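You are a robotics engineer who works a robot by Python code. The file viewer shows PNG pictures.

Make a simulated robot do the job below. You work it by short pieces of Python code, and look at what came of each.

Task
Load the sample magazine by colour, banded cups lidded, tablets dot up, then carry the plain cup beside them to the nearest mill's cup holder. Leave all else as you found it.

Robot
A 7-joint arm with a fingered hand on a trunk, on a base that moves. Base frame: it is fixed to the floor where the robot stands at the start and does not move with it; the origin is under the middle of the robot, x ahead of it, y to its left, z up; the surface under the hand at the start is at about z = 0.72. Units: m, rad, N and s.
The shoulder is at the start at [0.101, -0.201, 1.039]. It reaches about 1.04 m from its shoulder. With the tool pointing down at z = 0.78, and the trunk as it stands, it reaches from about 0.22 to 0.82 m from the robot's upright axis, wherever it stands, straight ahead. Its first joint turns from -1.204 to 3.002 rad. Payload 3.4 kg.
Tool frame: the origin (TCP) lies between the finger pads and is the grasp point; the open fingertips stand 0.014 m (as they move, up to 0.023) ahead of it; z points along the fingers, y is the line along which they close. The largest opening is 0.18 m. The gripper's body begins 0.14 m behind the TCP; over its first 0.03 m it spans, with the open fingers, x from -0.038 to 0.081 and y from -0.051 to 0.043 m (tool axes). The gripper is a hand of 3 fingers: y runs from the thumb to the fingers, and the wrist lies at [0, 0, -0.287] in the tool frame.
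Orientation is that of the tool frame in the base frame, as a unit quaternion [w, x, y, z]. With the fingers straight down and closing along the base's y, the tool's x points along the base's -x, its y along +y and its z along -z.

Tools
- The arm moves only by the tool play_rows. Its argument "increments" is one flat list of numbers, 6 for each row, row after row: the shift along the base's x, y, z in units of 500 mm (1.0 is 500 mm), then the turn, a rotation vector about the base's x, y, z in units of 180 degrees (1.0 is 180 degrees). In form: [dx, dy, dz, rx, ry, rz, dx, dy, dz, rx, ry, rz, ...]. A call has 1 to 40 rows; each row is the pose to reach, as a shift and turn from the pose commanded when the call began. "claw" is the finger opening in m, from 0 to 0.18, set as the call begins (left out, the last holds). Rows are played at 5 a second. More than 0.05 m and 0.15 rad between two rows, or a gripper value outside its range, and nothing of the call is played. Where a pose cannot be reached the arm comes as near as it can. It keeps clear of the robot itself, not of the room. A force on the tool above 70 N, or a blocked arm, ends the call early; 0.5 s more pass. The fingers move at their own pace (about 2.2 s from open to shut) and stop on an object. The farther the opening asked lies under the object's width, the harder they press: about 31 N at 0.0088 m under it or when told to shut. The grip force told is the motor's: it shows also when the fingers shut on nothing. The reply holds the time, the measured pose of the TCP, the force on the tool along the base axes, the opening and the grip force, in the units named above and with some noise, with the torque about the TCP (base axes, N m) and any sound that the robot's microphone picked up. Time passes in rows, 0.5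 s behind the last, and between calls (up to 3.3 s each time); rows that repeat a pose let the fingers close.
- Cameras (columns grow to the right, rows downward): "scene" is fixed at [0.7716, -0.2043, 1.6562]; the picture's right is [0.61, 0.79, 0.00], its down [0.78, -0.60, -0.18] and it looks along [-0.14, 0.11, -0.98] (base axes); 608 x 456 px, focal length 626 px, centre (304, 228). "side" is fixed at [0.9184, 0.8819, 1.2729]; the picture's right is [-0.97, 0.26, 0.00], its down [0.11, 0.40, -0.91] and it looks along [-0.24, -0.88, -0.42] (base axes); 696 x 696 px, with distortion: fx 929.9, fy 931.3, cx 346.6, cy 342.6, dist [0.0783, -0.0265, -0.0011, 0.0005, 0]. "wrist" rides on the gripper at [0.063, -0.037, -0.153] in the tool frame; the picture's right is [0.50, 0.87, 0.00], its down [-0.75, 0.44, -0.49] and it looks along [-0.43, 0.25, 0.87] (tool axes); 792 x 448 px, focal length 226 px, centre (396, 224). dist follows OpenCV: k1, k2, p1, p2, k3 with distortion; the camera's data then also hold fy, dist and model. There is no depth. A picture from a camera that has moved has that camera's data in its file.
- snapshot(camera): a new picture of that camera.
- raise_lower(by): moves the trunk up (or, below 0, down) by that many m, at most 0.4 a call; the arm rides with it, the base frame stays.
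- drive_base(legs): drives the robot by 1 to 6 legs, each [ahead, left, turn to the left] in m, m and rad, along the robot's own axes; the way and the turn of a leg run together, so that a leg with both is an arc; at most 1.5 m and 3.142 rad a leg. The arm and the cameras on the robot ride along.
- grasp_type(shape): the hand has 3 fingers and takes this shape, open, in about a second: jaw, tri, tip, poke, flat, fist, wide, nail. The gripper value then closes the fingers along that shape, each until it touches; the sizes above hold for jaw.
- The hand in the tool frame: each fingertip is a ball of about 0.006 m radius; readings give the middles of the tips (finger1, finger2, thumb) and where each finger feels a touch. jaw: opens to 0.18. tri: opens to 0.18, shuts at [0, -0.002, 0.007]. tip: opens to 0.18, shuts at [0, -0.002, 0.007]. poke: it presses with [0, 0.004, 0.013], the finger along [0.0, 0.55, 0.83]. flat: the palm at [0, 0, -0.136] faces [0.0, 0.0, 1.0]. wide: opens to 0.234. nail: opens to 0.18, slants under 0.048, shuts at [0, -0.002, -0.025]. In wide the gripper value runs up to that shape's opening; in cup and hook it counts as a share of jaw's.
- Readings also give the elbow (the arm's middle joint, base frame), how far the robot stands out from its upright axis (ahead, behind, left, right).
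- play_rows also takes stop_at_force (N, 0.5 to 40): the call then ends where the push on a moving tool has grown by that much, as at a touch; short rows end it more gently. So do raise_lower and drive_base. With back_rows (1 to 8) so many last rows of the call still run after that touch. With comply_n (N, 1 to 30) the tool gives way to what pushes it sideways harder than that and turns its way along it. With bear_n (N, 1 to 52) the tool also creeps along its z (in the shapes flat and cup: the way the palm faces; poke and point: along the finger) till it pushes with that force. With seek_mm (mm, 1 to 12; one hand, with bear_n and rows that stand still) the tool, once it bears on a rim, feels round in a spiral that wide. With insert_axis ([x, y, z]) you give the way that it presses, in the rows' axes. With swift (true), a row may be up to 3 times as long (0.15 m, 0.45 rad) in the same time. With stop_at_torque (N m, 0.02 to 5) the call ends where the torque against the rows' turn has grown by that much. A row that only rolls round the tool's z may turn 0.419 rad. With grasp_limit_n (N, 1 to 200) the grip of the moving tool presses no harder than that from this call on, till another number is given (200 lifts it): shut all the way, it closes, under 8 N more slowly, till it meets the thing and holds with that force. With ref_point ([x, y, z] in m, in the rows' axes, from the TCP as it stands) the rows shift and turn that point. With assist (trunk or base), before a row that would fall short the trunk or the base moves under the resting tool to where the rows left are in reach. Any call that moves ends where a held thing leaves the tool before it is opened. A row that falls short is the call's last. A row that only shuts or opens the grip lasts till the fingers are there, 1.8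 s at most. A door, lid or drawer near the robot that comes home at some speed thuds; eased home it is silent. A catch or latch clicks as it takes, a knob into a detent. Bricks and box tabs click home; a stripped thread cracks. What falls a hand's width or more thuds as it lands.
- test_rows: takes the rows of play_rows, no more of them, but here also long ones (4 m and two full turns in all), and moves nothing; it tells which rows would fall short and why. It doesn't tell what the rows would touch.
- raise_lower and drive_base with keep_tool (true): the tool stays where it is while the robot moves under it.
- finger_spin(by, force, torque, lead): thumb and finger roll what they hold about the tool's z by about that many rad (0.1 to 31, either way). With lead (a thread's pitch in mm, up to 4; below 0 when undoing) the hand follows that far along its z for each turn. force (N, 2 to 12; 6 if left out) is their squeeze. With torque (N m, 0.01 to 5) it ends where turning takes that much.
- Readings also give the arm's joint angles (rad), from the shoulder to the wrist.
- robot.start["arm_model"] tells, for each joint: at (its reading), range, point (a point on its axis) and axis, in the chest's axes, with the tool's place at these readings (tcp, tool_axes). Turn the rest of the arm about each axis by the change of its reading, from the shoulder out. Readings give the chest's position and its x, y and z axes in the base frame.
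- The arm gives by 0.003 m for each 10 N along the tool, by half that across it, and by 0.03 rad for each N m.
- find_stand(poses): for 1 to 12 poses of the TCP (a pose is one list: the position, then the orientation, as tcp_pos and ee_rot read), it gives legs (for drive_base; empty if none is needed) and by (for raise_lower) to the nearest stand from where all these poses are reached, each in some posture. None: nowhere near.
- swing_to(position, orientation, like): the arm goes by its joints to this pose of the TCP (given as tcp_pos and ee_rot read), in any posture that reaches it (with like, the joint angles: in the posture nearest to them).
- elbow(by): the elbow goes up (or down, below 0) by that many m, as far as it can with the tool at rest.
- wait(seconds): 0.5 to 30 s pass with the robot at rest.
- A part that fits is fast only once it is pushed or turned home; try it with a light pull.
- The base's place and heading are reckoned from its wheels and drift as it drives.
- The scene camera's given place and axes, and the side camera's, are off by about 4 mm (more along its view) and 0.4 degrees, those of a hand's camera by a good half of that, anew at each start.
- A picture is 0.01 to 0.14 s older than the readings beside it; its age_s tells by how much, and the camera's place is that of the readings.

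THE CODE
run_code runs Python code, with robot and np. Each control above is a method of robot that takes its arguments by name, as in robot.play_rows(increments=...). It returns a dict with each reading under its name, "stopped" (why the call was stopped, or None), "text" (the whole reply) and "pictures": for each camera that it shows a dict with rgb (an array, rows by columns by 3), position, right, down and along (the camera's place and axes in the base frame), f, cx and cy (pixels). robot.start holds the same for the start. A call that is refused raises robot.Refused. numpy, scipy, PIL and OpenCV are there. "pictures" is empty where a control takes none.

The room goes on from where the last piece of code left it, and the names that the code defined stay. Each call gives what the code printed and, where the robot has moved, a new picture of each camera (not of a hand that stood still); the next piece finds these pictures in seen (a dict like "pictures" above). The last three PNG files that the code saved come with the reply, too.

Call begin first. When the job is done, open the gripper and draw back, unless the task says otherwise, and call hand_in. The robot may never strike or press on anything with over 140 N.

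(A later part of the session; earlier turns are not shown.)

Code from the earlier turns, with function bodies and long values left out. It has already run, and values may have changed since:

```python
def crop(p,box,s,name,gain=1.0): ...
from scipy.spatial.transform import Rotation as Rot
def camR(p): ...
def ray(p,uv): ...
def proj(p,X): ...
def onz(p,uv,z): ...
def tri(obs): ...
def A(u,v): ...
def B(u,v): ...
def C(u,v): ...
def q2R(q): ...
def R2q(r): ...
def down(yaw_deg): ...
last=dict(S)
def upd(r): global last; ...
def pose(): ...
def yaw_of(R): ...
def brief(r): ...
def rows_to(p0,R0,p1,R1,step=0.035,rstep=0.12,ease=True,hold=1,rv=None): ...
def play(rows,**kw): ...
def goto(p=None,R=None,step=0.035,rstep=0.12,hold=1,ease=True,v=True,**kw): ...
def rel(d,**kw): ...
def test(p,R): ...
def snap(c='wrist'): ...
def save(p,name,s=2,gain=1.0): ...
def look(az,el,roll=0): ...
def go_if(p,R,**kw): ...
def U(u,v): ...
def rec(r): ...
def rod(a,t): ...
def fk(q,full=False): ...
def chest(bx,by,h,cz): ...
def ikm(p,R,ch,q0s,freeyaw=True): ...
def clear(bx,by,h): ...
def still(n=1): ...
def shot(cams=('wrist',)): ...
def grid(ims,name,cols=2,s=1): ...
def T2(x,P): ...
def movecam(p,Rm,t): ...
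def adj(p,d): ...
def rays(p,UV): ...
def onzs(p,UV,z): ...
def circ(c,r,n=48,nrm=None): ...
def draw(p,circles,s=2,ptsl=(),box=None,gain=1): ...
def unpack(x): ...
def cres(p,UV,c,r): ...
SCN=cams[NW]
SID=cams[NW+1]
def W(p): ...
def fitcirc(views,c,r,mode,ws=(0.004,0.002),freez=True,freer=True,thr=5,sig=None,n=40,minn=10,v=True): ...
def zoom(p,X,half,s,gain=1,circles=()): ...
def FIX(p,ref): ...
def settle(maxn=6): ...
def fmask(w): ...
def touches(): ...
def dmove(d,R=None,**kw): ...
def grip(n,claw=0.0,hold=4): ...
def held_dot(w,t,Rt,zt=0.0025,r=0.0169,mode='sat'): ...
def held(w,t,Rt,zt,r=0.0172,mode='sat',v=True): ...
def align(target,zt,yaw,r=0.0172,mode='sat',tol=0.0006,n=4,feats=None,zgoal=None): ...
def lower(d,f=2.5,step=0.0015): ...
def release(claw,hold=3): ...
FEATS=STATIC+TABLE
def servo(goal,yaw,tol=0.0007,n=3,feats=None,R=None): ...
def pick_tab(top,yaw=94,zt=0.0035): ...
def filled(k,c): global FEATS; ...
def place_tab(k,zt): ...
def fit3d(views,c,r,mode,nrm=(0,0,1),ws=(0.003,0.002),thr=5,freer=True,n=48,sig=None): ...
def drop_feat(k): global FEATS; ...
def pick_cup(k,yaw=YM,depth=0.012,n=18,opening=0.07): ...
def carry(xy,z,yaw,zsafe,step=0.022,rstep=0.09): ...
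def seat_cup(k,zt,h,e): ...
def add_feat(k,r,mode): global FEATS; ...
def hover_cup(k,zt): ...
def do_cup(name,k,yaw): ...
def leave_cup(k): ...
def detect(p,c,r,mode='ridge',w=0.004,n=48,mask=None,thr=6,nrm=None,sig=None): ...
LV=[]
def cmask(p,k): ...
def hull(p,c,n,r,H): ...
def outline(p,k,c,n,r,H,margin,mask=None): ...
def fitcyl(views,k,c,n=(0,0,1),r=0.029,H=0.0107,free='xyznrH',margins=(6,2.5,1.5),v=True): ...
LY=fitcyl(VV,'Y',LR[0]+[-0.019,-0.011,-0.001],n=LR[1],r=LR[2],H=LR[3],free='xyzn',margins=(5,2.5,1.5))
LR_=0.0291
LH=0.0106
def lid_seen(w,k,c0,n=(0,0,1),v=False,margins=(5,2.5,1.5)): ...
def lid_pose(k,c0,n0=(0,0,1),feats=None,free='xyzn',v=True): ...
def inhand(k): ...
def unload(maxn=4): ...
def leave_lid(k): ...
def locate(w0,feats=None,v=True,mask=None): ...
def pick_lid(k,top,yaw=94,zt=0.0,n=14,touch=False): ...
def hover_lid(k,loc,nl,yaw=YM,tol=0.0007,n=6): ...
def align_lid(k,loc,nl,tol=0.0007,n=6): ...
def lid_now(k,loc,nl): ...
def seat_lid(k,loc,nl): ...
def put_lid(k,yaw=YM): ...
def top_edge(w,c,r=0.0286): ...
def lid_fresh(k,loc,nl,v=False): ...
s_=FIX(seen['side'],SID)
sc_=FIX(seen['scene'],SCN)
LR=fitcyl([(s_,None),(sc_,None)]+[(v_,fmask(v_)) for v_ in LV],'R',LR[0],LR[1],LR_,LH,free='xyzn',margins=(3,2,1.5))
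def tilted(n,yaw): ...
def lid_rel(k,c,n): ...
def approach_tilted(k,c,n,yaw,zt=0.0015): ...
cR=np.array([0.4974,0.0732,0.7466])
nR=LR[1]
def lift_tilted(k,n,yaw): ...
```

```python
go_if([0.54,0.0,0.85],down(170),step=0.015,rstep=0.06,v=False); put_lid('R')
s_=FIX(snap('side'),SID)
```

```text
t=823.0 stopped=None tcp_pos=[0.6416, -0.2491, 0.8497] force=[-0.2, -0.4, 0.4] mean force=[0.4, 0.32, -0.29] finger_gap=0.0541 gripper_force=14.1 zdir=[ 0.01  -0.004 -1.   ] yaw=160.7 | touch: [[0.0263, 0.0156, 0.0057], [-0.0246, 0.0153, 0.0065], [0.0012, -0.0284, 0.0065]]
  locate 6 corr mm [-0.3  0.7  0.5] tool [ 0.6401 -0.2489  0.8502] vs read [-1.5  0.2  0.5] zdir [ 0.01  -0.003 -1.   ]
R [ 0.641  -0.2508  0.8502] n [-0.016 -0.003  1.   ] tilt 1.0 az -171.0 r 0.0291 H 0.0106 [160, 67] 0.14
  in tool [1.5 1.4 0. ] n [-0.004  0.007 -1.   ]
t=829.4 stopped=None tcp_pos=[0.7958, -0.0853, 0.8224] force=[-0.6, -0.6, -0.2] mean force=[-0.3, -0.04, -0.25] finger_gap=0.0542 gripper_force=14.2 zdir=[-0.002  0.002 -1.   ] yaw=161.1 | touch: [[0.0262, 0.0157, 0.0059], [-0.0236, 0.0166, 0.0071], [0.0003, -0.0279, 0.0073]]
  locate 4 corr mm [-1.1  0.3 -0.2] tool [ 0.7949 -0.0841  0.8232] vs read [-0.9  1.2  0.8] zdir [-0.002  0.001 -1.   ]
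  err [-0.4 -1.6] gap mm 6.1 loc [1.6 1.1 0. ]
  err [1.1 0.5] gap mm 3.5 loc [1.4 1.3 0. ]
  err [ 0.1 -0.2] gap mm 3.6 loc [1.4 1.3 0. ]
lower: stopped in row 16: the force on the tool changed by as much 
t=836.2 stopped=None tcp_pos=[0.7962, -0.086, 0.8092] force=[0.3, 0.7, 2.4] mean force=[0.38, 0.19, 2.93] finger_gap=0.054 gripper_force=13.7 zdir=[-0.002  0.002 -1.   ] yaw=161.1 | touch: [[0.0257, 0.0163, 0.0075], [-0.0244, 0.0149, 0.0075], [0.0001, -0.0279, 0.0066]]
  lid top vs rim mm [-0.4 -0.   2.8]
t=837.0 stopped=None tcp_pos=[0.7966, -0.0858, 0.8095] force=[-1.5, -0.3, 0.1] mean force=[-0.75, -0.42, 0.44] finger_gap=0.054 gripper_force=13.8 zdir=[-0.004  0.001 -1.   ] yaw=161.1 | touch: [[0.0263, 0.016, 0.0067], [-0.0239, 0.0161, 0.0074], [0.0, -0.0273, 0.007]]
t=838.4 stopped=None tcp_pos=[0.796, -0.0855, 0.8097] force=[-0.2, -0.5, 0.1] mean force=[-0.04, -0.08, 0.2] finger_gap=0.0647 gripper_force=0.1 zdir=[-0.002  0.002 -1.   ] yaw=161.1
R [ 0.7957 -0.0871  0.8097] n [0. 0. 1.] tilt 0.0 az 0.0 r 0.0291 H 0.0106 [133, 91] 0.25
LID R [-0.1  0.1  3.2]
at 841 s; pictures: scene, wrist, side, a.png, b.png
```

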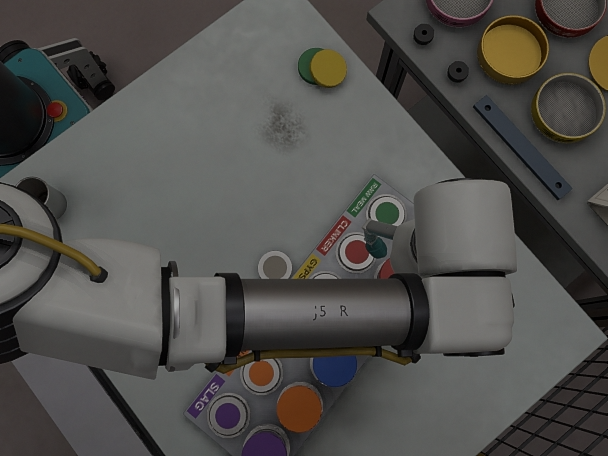

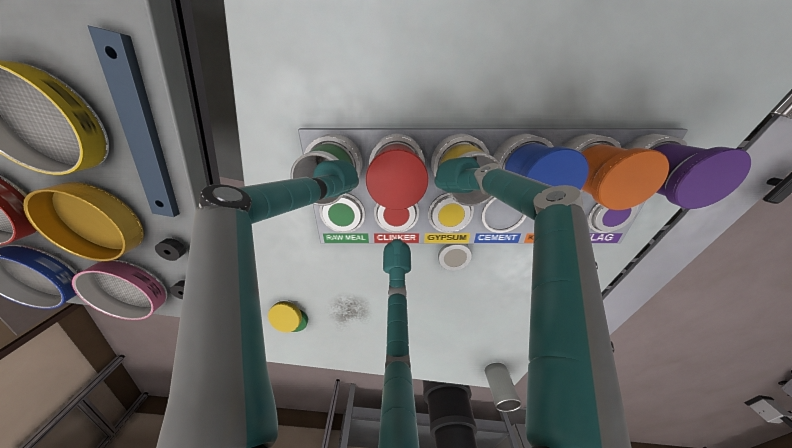

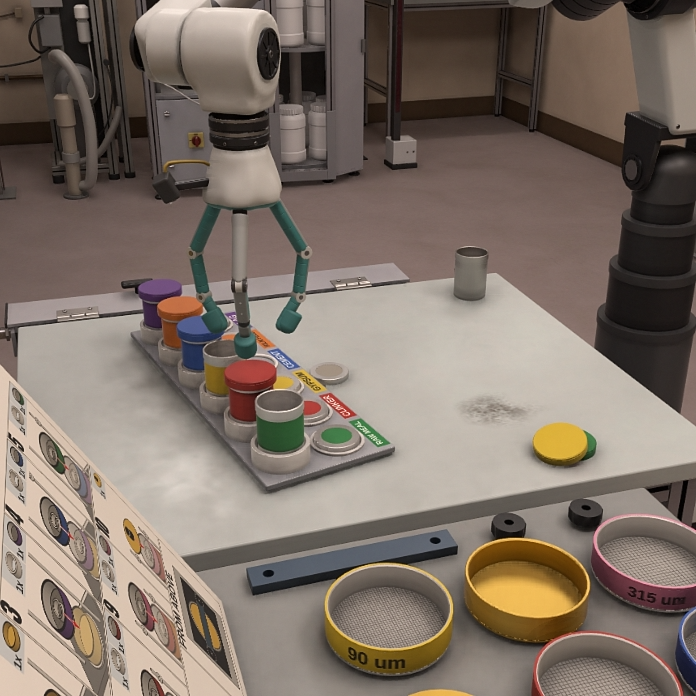

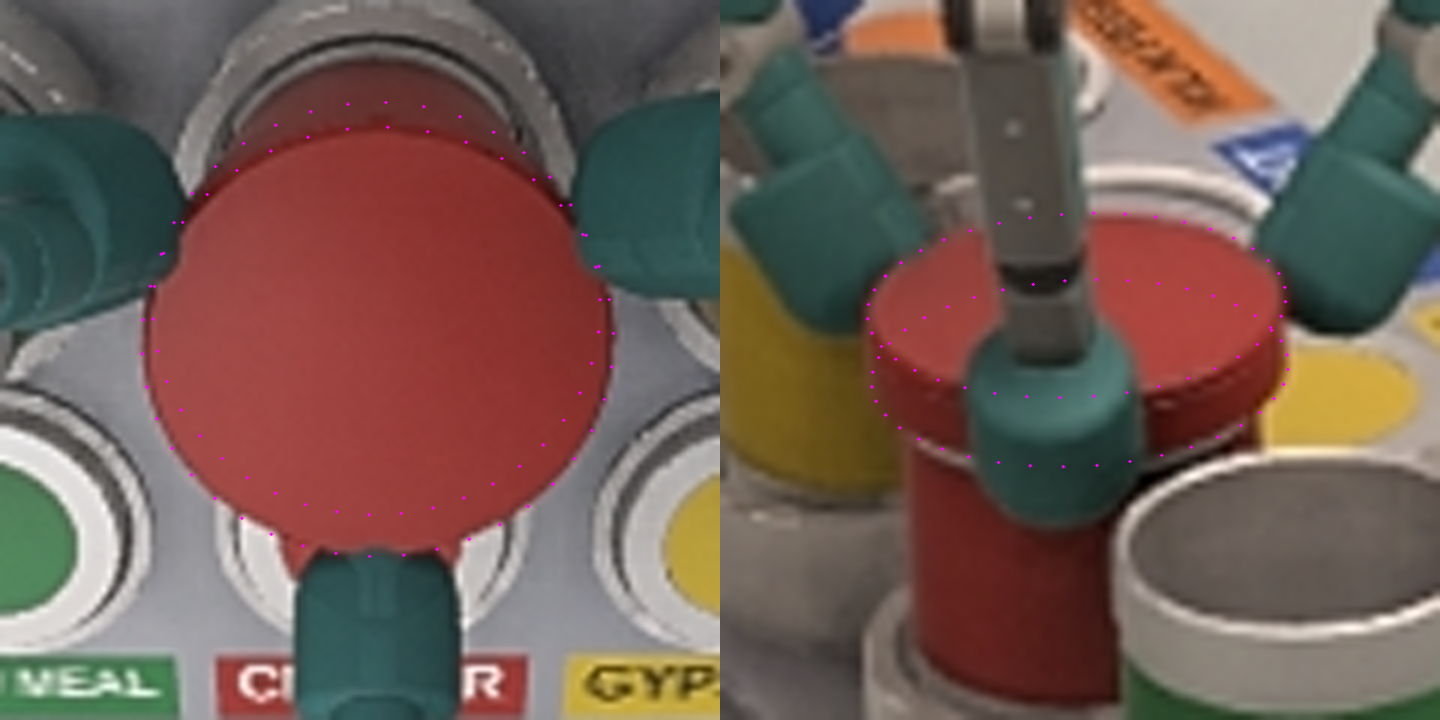

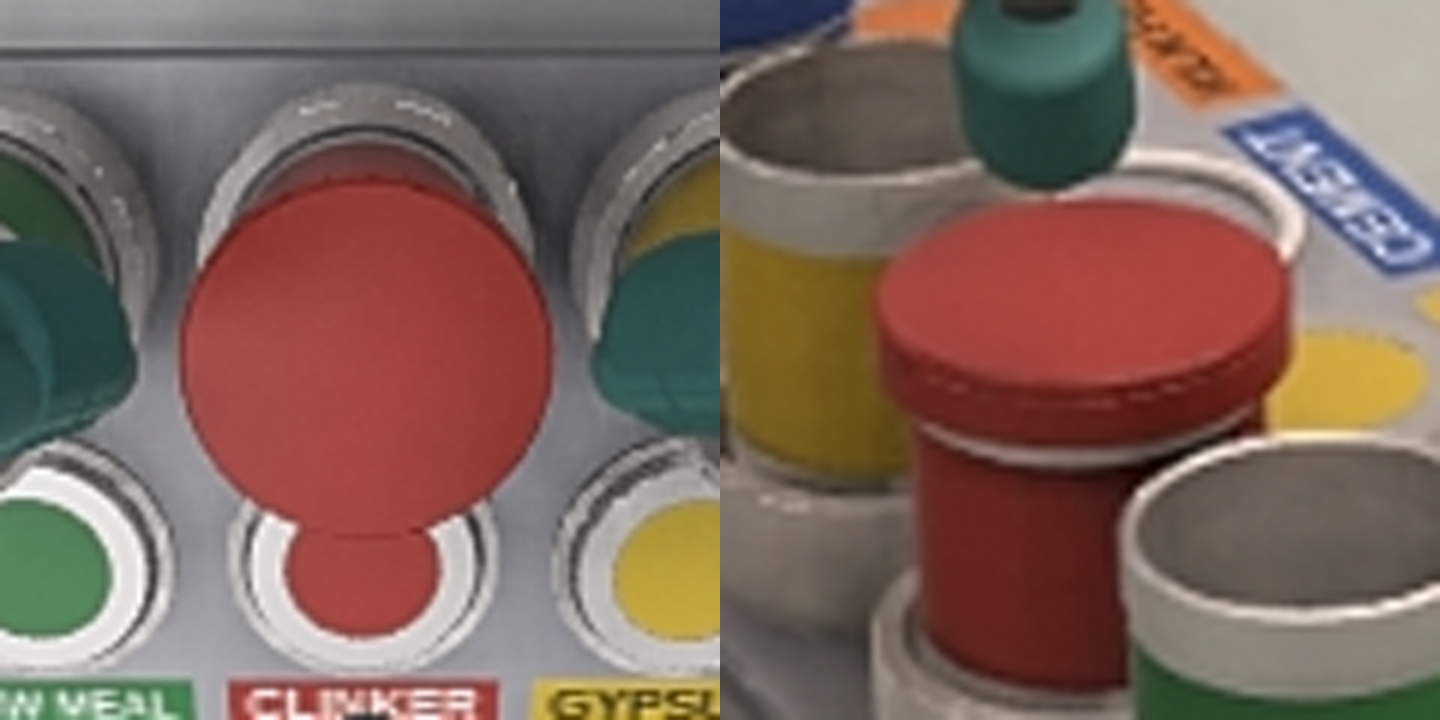

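```python
s_=FIX(seen['side'],SID); sc_=FIX(seen['scene'],SCN)
carry([0.52,0.01],0.82,175,0.86)
w,t,Rt=locate(snap(),FEATS)
LY=fitcyl([(s_,None),(sc_,None),(w,fmask(w))],'Y',LY[0],(0.25,0.2,0.95),LR_,LH,free='xyzn',margins=(6,3,2,1.5))
LY=fitcyl([(s_,None),(sc_,None)],'Y',LY[0],LY[1],LR_,LH,free='xyzn',margins=(2,1.5))
cs=[(LY[0],LR_,LY[1]),(LY[0]-LY[1]*LH,LR_,LY[1])]
grid([zoom(w,LY[0],45,8,circles=cs),zoom(s_,LY[0],45,8,circles=cs)],'b.png')
az=np.degrees(np.arctan2(LY[1][1],LY[1][0])); print(az)
if np.degrees(np.arccos(LY[1][2]))<30 and 10<az<60:
    approach_tilted('Y',LY[0],LY[1],az+148)
```

```text
t=847.4 stopped=None tcp_pos=[0.5201, 0.0083, 0.8183] force=[0.3, 1.3, -0.7] mean force=[0.17, -0.15, -0.18] finger_gap=0.0647 gripper_force=0.0 zdir=[-0.002  0.006 -1.   ] yaw=175.0
  locate 2 corr mm [ 0.3  0.5 -0.3] tool [0.52   0.0098 0.8194] vs read [-0.1  1.5  1.1] zdir [-0.     0.004 -1.   ]
Y [0.4818 0.0618 0.7424] n [0.195 0.196 0.961] tilt 16.0 az 45.0 r 0.0291 H 0.0106 [121, 106, 94] 0.37
Y [0.4832 0.0609 0.7427] n [0.249 0.137 0.959] tilt 16.5 az 29.0 r 0.0291 H 0.0106 [145, 106] 0.24
28.82804182318801
Y [0.4817 0.0592 0.7385] n [0.249 0.137 0.959] tilt 16.5 az 29.0 r 0.0291 H 0.0106 [164] 0.26
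  lid in tool [-0.7  2.5 60.7] free depth [-2.1  3.4 65.3] read [-1.1  2.6 61.1]
Y [0.4821 0.0596 0.7403] n [0.249 0.137 0.959] tilt 16.5 az 29.0 r 0.0291 H 0.0106 [176] 0.25
  lid in tool [-0.4  1.4 31.2] free depth [-1.3  1.9 33.9] read [-2.4  0.1 30.7]
Y [0.4822 0.0599 0.7402] n [0.249 0.137 0.959] tilt 16.5 az 29.0 r 0.0291 H 0.0106 [197] 0.37
  lid in tool [ 0.3  1.1 12.9] free depth [-0.8  1.7 15.7] read [-1.6 -0.  12.6]
None
t=859.7 stopped=None tcp_pos=[0.484, 0.0609, 0.7421] force=[0.2, -0.7, 0.4] mean force=[-0.16, -0.15, -0.37] finger_gap=0.0684 gripper_force=0.0 zdir=[-0.251 -0.134 -0.959] yaw=175.9
Y [0.4828 0.0601 0.7415] n [0.249 0.137 0.959] tilt 16.5 az 29.0 r 0.0291 H 0.0106 [187] 0.41
  lid in tool [-0.2  2.1 -0.7] free depth [-0.8  2.4  0.6] read [-0.9  0.2 -0.3]
at 860 s; pictures: scene, wrist, side, b.png, a.png
```

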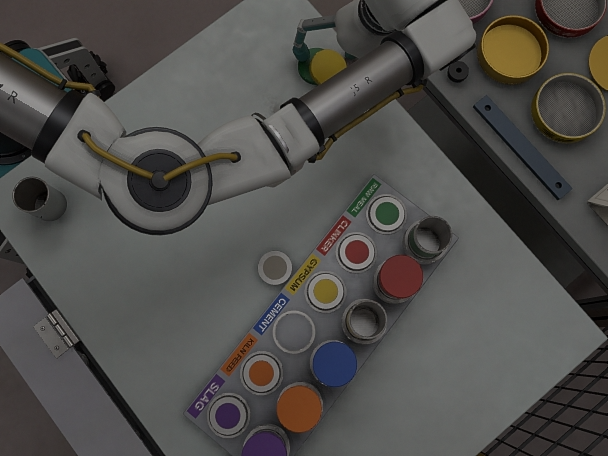

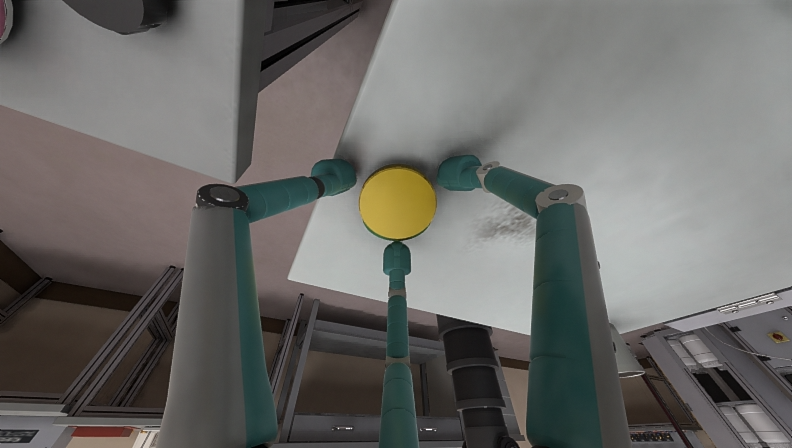

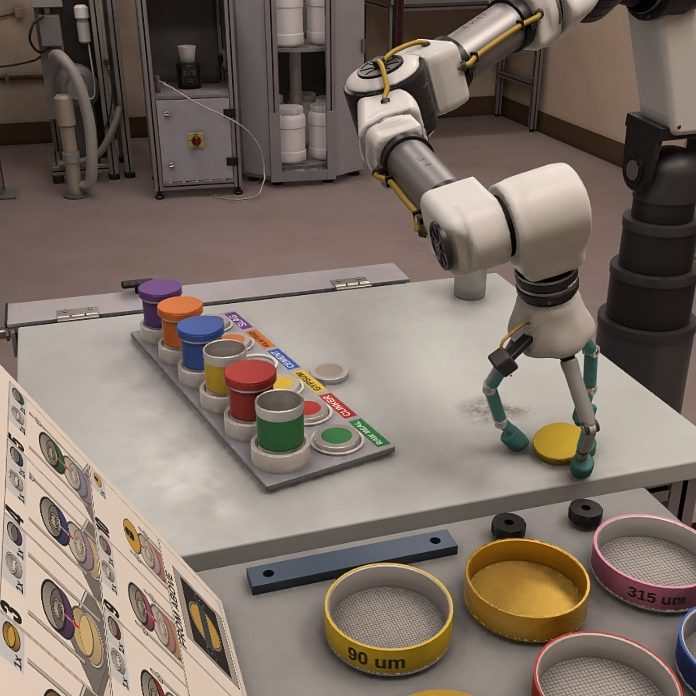

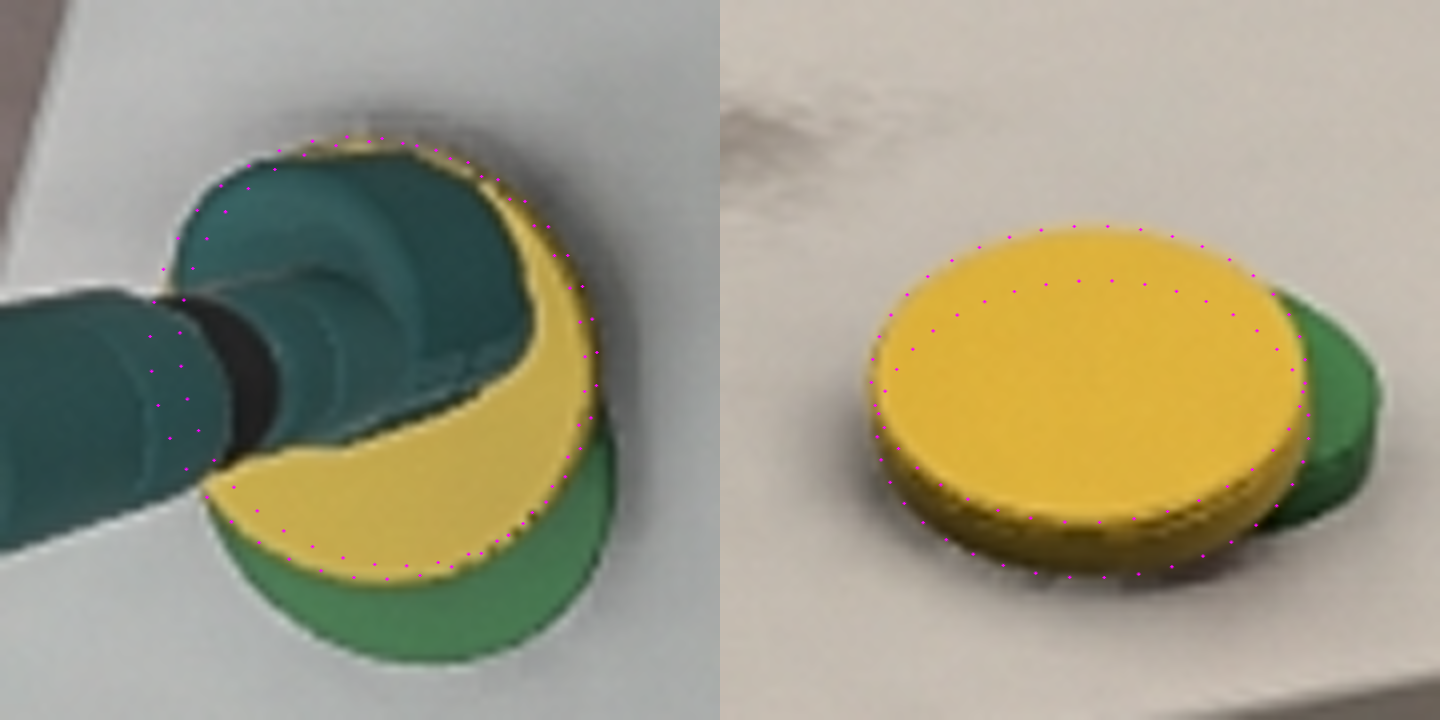

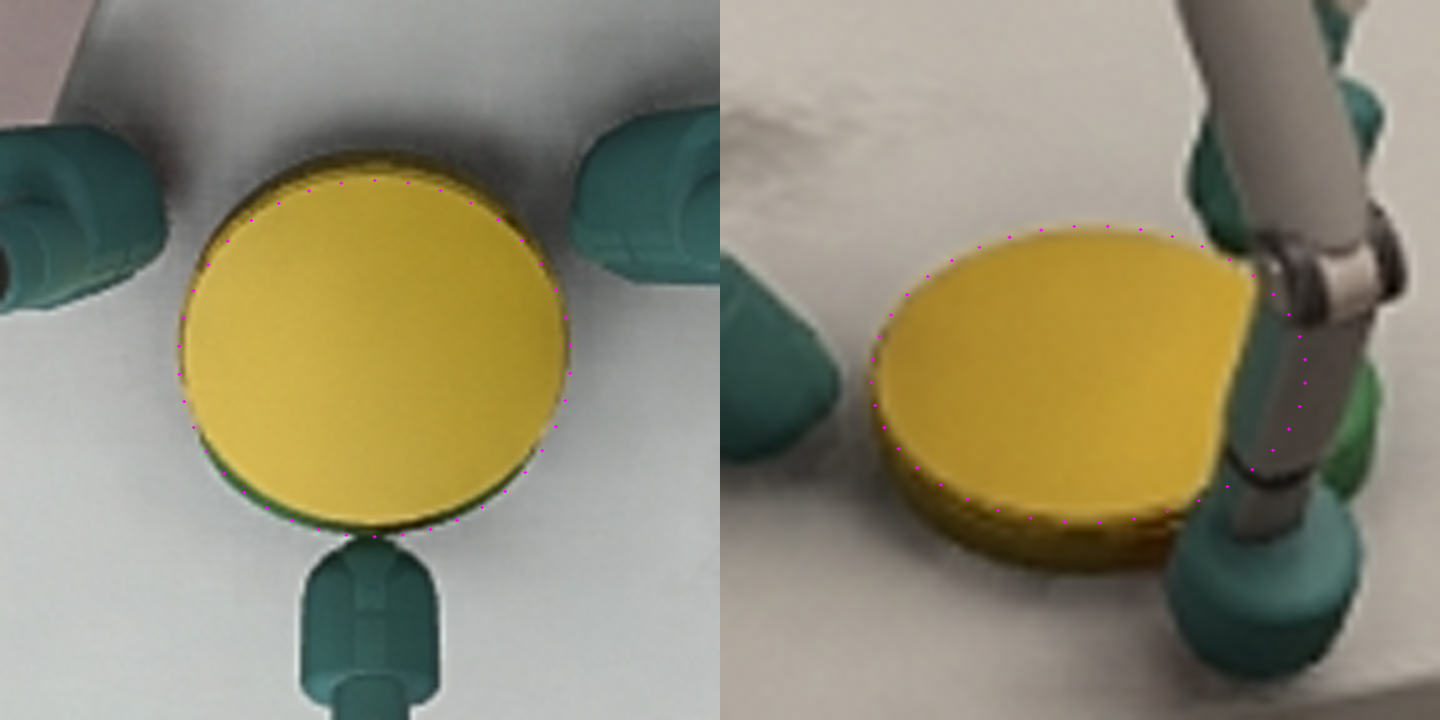

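```python
lift_tilted('Y',LY[1],177)
assert last['finger_gap']>0.05
for k in 'OPBR': add_feat('l'+k,0.0287,'any')
go_if([0.54,0.0,0.85],down(170),step=0.015,rstep=0.06,v=False); put_lid('Y')
```

```text
t=861.4 stopped=None tcp_pos=[0.4838, 0.0604, 0.7426] force=[-1.0, 0.8, 0.5] mean force=[-0.21, -0.09, -0.17] finger_gap=0.0554 gripper_force=14.0 zdir=[-0.251 -0.134 -0.959] yaw=175.9 | touch: [[0.0247, 0.0157, 0.0062], [-0.0265, 0.0162, 0.0065], [-0.0015, -0.0279, 0.0058]]
   tips [[0.0281, 0.0169, 0.0061], [-0.0278, 0.017, 0.0068], [0.0001, -0.0318, 0.0061]]
t=864.9 stopped=None tcp_pos=[0.4918, 0.066, 0.7981] force=[0.4, -0.3, -0.7] finger_gap=0.0553 gripper_force=13.8 zdir=[-0.251 -0.134 -0.959] yaw=175.9 | touch: [[0.0253, 0.0147, 0.0067], [-0.0261, 0.0143, 0.0068], [-0.0008, -0.0276, 0.0059]]
t=872.6 stopped=None tcp_pos=[0.6399, -0.2506, 0.8502] force=[0.6, -0.5, -0.2] mean force=[0.14, 0.02, 0.1] finger_gap=0.0546 gripper_force=14.2 zdir=[ 0.002 -0.    -1.   ] yaw=160.8 | touch: [[0.0247, 0.0151, 0.0071], [-0.0247, 0.0139, 0.0071], [-0.001, -0.0294, 0.0059]]
  locate 6 corr mm [-0.1  0.5  0. ] tool [ 0.6401 -0.25    0.8504] vs read [0.2 0.6 0.2] zdir [ 0.002 -0.    -1.   ]
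Y [ 0.6403 -0.2504  0.8501] n [0.014 0.003 1.   ] tilt 0.8 az 12.0 r 0.0291 H 0.0106 [175, 63] 0.14
  in tool [0.3 0.3 0.3] n [ 0.014 -0.008 -1.   ]
t=879.5 stopped=None tcp_pos=[0.8108, -0.1581, 0.823] force=[-0.2, 0.4, -0.7] mean force=[0.18, 0.07, 0.05] finger_gap=0.0551 gripper_force=13.7 zdir=[-0.008  0.003 -1.   ] yaw=160.9 | touch: [[0.0249, 0.0142, 0.0069], [-0.026, 0.0135, 0.0072], [-0.0013, -0.0301, 0.0063]]
  locate 9 corr mm [-1.1  0.4 -0.7] tool [ 0.8091 -0.1573  0.8239] vs read [-1.7  0.8  0.9] zdir [-0.007  0.004 -1.   ]
  err [ 0.5 -1.4] gap mm 6.5 loc [0.2 0.6 0.3]
  err [-0.2 -0.3] gap mm 2.1 loc [0.2 0.5 0.3]
lower: stopped in row 14: the force on the tool changed by as much 
t=884.6 stopped=None tcp_pos=[0.8107, -0.1592, 0.8082] force=[-2.2, -0.6, 2.6] mean force=[-1.09, -0.87, 2.58] finger_gap=0.0547 gripper_force=13.5 zdir=[-0.008  0.001 -1.   ] yaw=160.8 | touch: [[0.0251, 0.0152, 0.0069], [-0.0264, 0.0143, 0.0073], [-0.0013, -0.0287, 0.007]]
  lid top vs rim mm [0.5 0.1 2.9]
t=885.5 stopped=None tcp_pos=[0.8115, -0.1592, 0.8093] force=[-0.7, -0.3, 0.8] mean force=[-1.15, -0.13, 1.07] finger_gap=0.0547 gripper_force=13.7 zdir=[-0.008  0.001 -1.   ] yaw=160.8 | touch: [[0.025, 0.0139, 0.0072], [-0.0261, 0.0146, 0.0066], [-0.0018, -0.0297, 0.006]]
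t=887.0 stopped=None tcp_pos=[0.8112, -0.1589, 0.8089] force=[0.0, 0.0, 0.0] mean force=[-0.48, -0.14, 0.29] finger_gap=0.0631 gripper_force=0.0 zdir=[-0.008  0.001 -1.   ] yaw=160.9
Y [ 0.8101 -0.1588  0.81  ] n [0. 0. 1.] tilt 0.0 az 0.0 r 0.0291 H 0.0106 [132, 81] 0.26
LID Y [0.7 0.5 3.2]
at 890 s; pictures: scene, wrist, side, c.png, a.png, b.png
```

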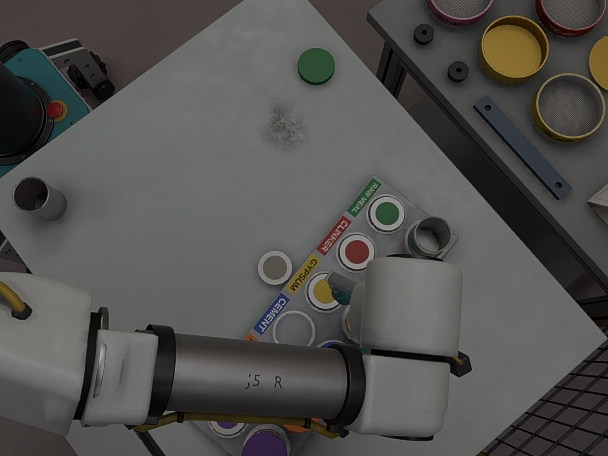

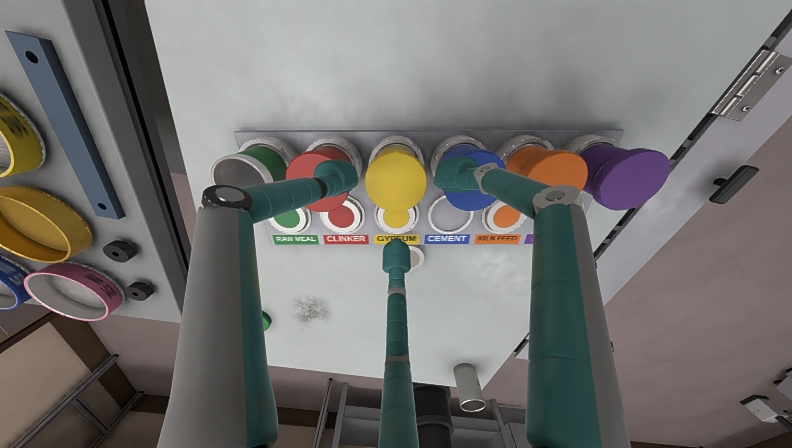

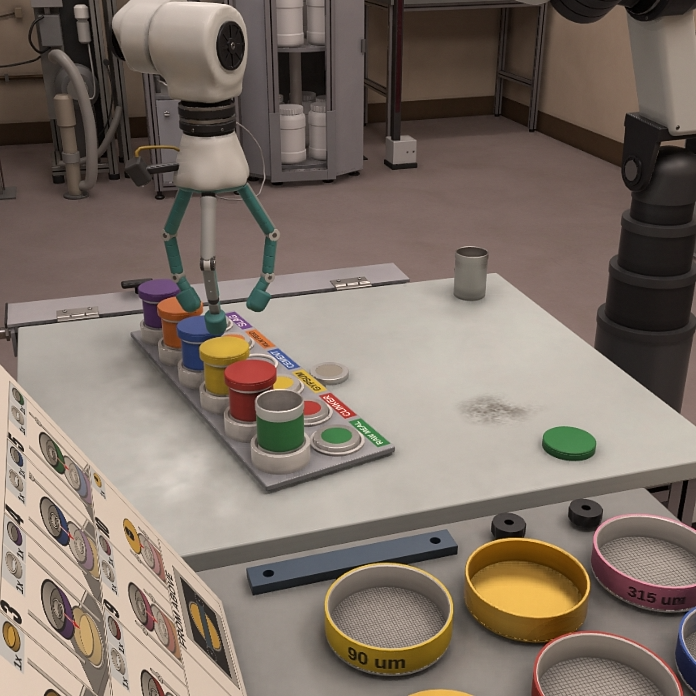

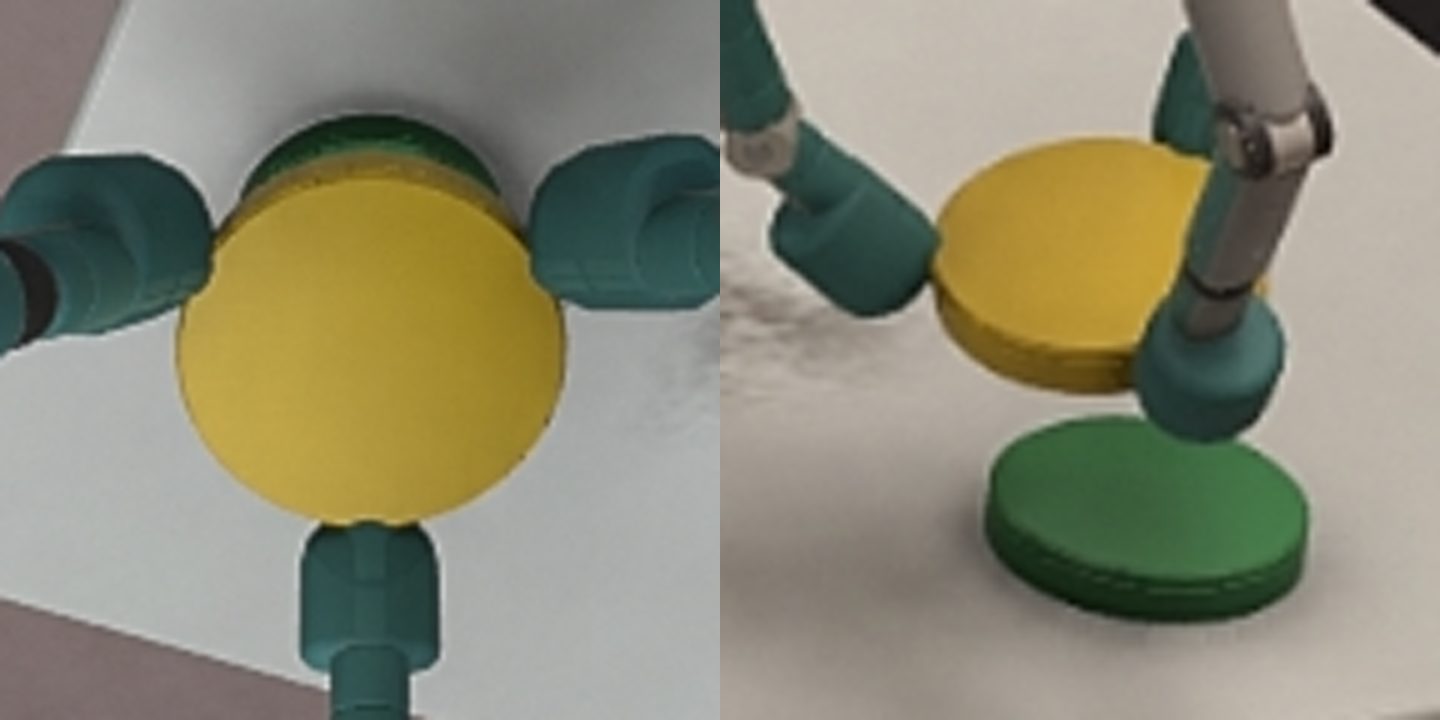

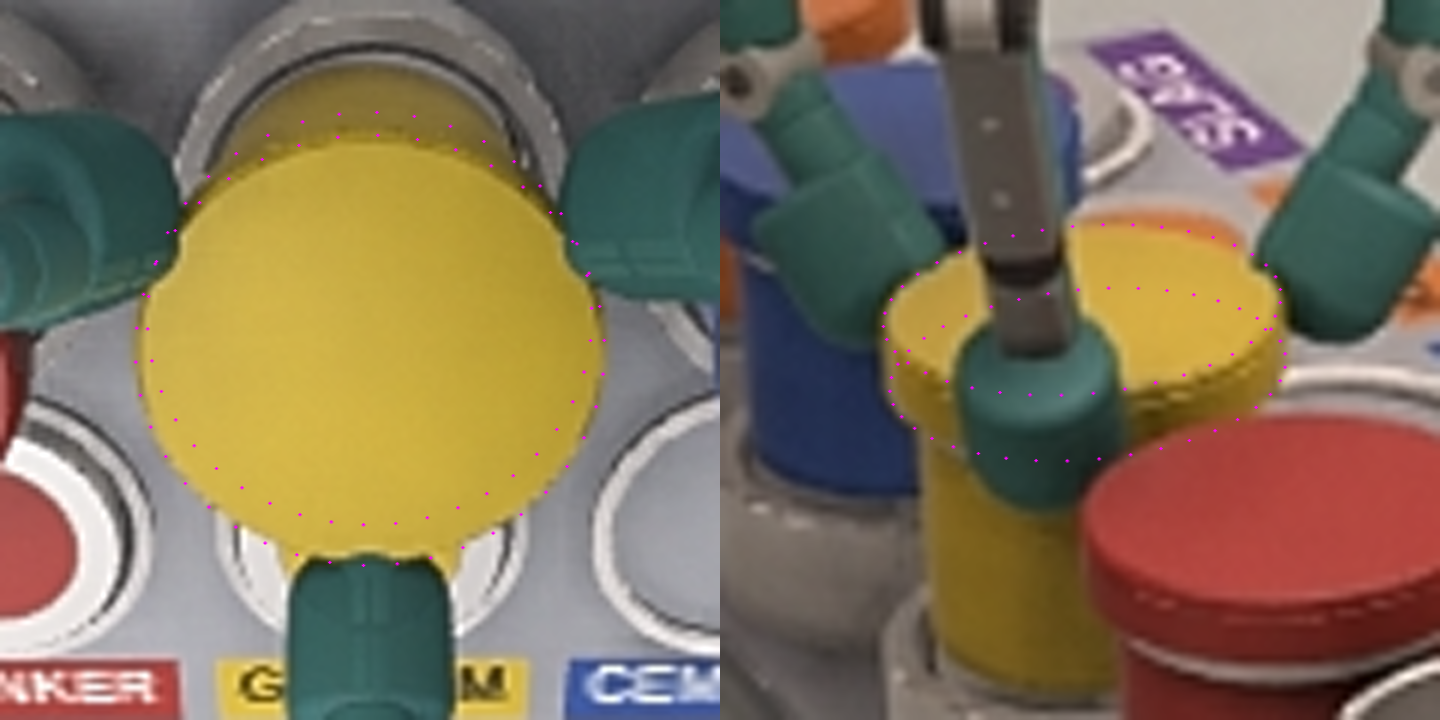

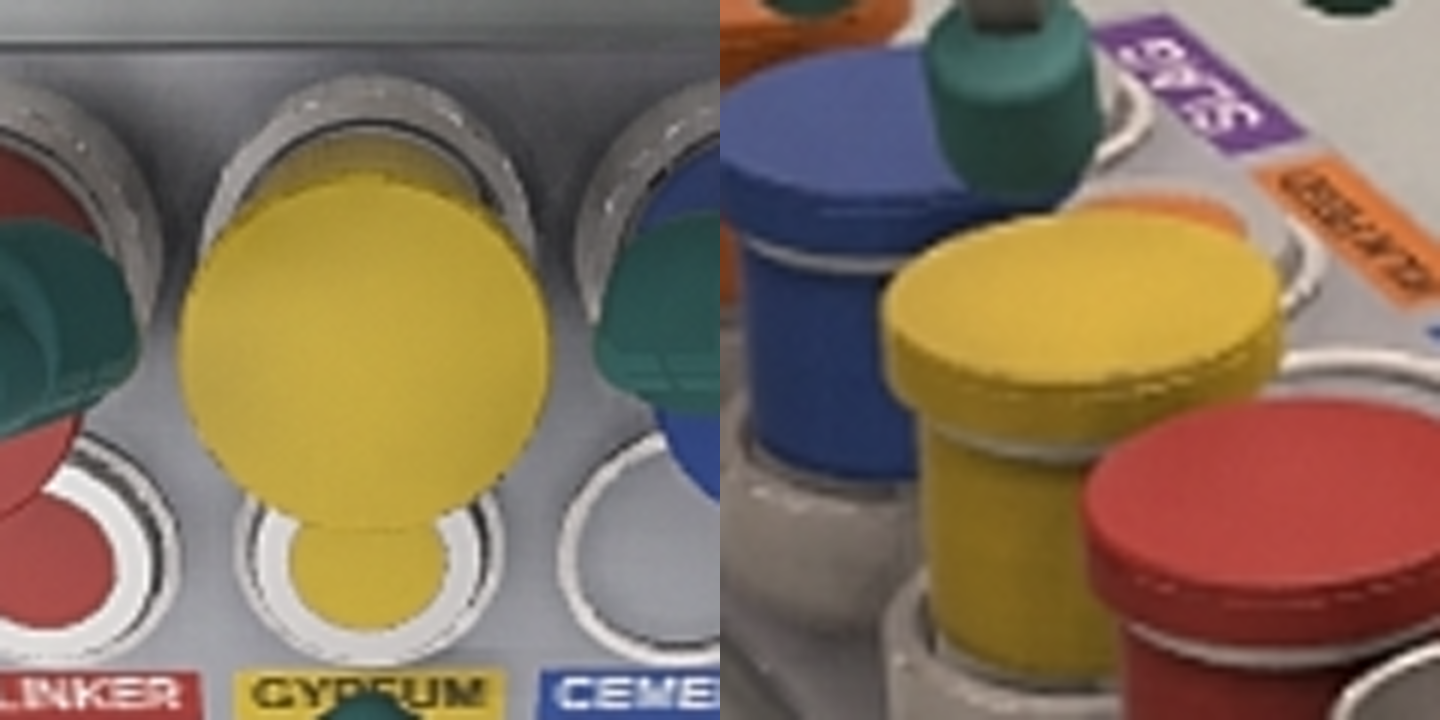

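```python
add_feat('lY',0.0287,'any')
g0=fitcyl([(FIX(seen['side'],SID),None),(FIX(seen['scene'],SCN),None)],'G',[0.4635,0.0507,0.7348],(0,0,1),LR_,LH,free='xy')[0]
pick_lid('G',g0,yaw=175,touch=True); put_lid('G',175)
```

```text
G [0.4639 0.0504 0.7348] n [0. 0. 1.] tilt 0.0 az 0.0 r 0.0291 H 0.0106 [105, 66] 0.13
t=897.4 stopped=None tcp_pos=[0.4649, 0.0504, 0.7665] force=[0.4, -0.6, -0.1] mean force=[0.14, -0.39, 0.0] finger_gap=0.0643 gripper_force=0.1 zdir=[ 0.002 -0.    -1.   ] yaw=175.0
t=898.2 stopped=None tcp_pos=[0.4649, 0.0504, 0.7666] force=[-0.8, -0.1, 0.7] mean force=[0.0, 0.04, 0.14] finger_gap=0.072 gripper_force=0.0 zdir=[ 0.002 -0.    -1.   ] yaw=175.0
G [0.464  0.0504 0.7348] n [0. 0. 1.] tilt 0.0 az 0.0 r 0.0291 H 0.0106 [160] 0.21
G [0.4641 0.0498 0.7348] n [0. 0. 1.] tilt 0.0 az 0.0 r 0.0291 H 0.0106 [161] 0.18
lower: stopped in row 6: the force on the tool changed by as much a
t=904.5 stopped=None tcp_pos=[0.4651, 0.0516, 0.7337] force=[-0.8, 0.5, 2.6] mean force=[0.0, 0.23, 2.38] finger_gap=0.0715 gripper_force=0.1 zdir=[-0.002  0.002 -1.   ] yaw=174.8 | touch: [[0.0374, 0.0222, 0.0141], None, None]
  at grip: lid in tool [-0.4  2.3 -0.1] read z -1.1
t=906.1 stopped=None tcp_pos=[0.4651, 0.0516, 0.7333] force=[0.6, -0.2, 1.6] mean force=[0.29, -0.2, 2.02] finger_gap=0.0531 gripper_force=14.7 zdir=[-0.004  0.002 -1.   ] yaw=174.8 | touch: [[0.028, 0.0154, 0.0078], [-0.0252, 0.0152, 0.0073], [0.001, -0.0272, 0.007]]
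   tips [[0.0305, 0.0178, 0.0067], [-0.0284, 0.0168, 0.0071], [-0.0003, -0.0301, 0.0073]]
t=909.4 stopped=None tcp_pos=[0.4665, 0.0509, 0.7762] force=[-0.3, -1.2, -0.2] finger_gap=0.0533 gripper_force=14.3 zdir=[-0.004  0.004 -1.   ] yaw=175.0 | touch: [[0.0266, 0.0157, 0.0065], [-0.0252, 0.0154, 0.0067], [0.0012, -0.0279, 0.0071]]
t=917.0 stopped=None tcp_pos=[0.6399, -0.2498, 0.8492] force=[-0.1, -0.1, -0.1] mean force=[0.13, -0.1, 0.09] finger_gap=0.0536 gripper_force=14.3 zdir=[ 0.001 -0.006 -1.   ] yaw=161.1 | touch: [[0.0272, 0.0166, 0.0065], [-0.0246, 0.0143, 0.0077], [0.0012, -0.0275, 0.0074]]
  locate 6 corr mm [0.9 0.9 0.1] tool [ 0.6384 -0.2488  0.8498] vs read [-1.5  1.   0.6] zdir [ 0.001 -0.006 -1.   ]
G [ 0.6398 -0.2517  0.8502] n [0.009 0.013 1.   ] tilt 0.9 az 54.0 r 0.0291 H 0.0106 [92, 31] 0.13
  in tool [ 2.3  2.3 -0.4] n [ 0.008 -0.01  -1.   ]
t=924.2 stopped=None tcp_pos=[0.7805, -0.0115, 0.8215] force=[0.2, -0.4, 0.2] mean force=[0.04, 0.07, -0.31] finger_gap=0.0525 gripper_force=14.0 zdir=[-0.002  0.004 -1.   ] yaw=175.2 | touch: [[0.0285, 0.0148, 0.0073], [-0.0238, 0.014, 0.0071], [0.0013, -0.027, 0.0069]]
  locate 7 corr mm [-1.3 -0.2 -0.8] tool [ 0.7783 -0.0101  0.823 ] vs read [-2.2  1.4  1.5] zdir [-0.003  0.006 -1.   ]
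  err [ 1.3 -1.8] gap mm 6.3 loc [ 2.5  2.1 -0.4]
  err [ 0.4 -0.8] gap mm 3.0 loc [ 2.4  2.1 -0.4]
  err [0.1 0.1] gap mm 2.8 loc [ 2.2  2.2 -0.4]
lower: stopped in row 15: the force on the tool changed by as much 
t=930.9 stopped=None tcp_pos=[0.7805, -0.0116, 0.8094] force=[-0.6, -0.1, 1.7] mean force=[-0.55, -0.22, 2.27] finger_gap=0.0532 gripper_force=14.1 zdir=[-0.004  0.006 -1.   ] yaw=175.2 | touch: [[0.0277, 0.0163, 0.007], [-0.0239, 0.0145, 0.0073], [0.0015, -0.0272, 0.0069]]
  lid top vs rim mm [ 0.2 -0.   2.6]
t=931.7 stopped=None tcp_pos=[0.7805, -0.0117, 0.8096] force=[-0.2, 0.3, -0.4] mean force=[-0.19, 0.28, 0.82] finger_gap=0.0532 gripper_force=14.3 zdir=[-0.004  0.006 -1.   ] yaw=175.2 | touch: [[0.0271, 0.0162, 0.006], [-0.024, 0.0136, 0.0075], [0.0013, -0.0268, 0.0074]]
t=933.3 stopped=None tcp_pos=[0.7806, -0.0117, 0.8095] force=[0.2, 0.4, 0.3] mean force=[-0.04, -0.02, 0.34] finger_gap=0.0637 gripper_force=0.1 zdir=[-0.002  0.004 -1.   ] yaw=175.2
G [ 0.782  -0.0141  0.8101] n [0. 0. 1.] tilt 0.0 az 0.0 r 0.0291 H 0.0106 [128, 32] 0.31
LID G [0.2 0.1 3.3]
at 936 s; pictures: scene, wrist, side, c.png, a.png, b.png
```

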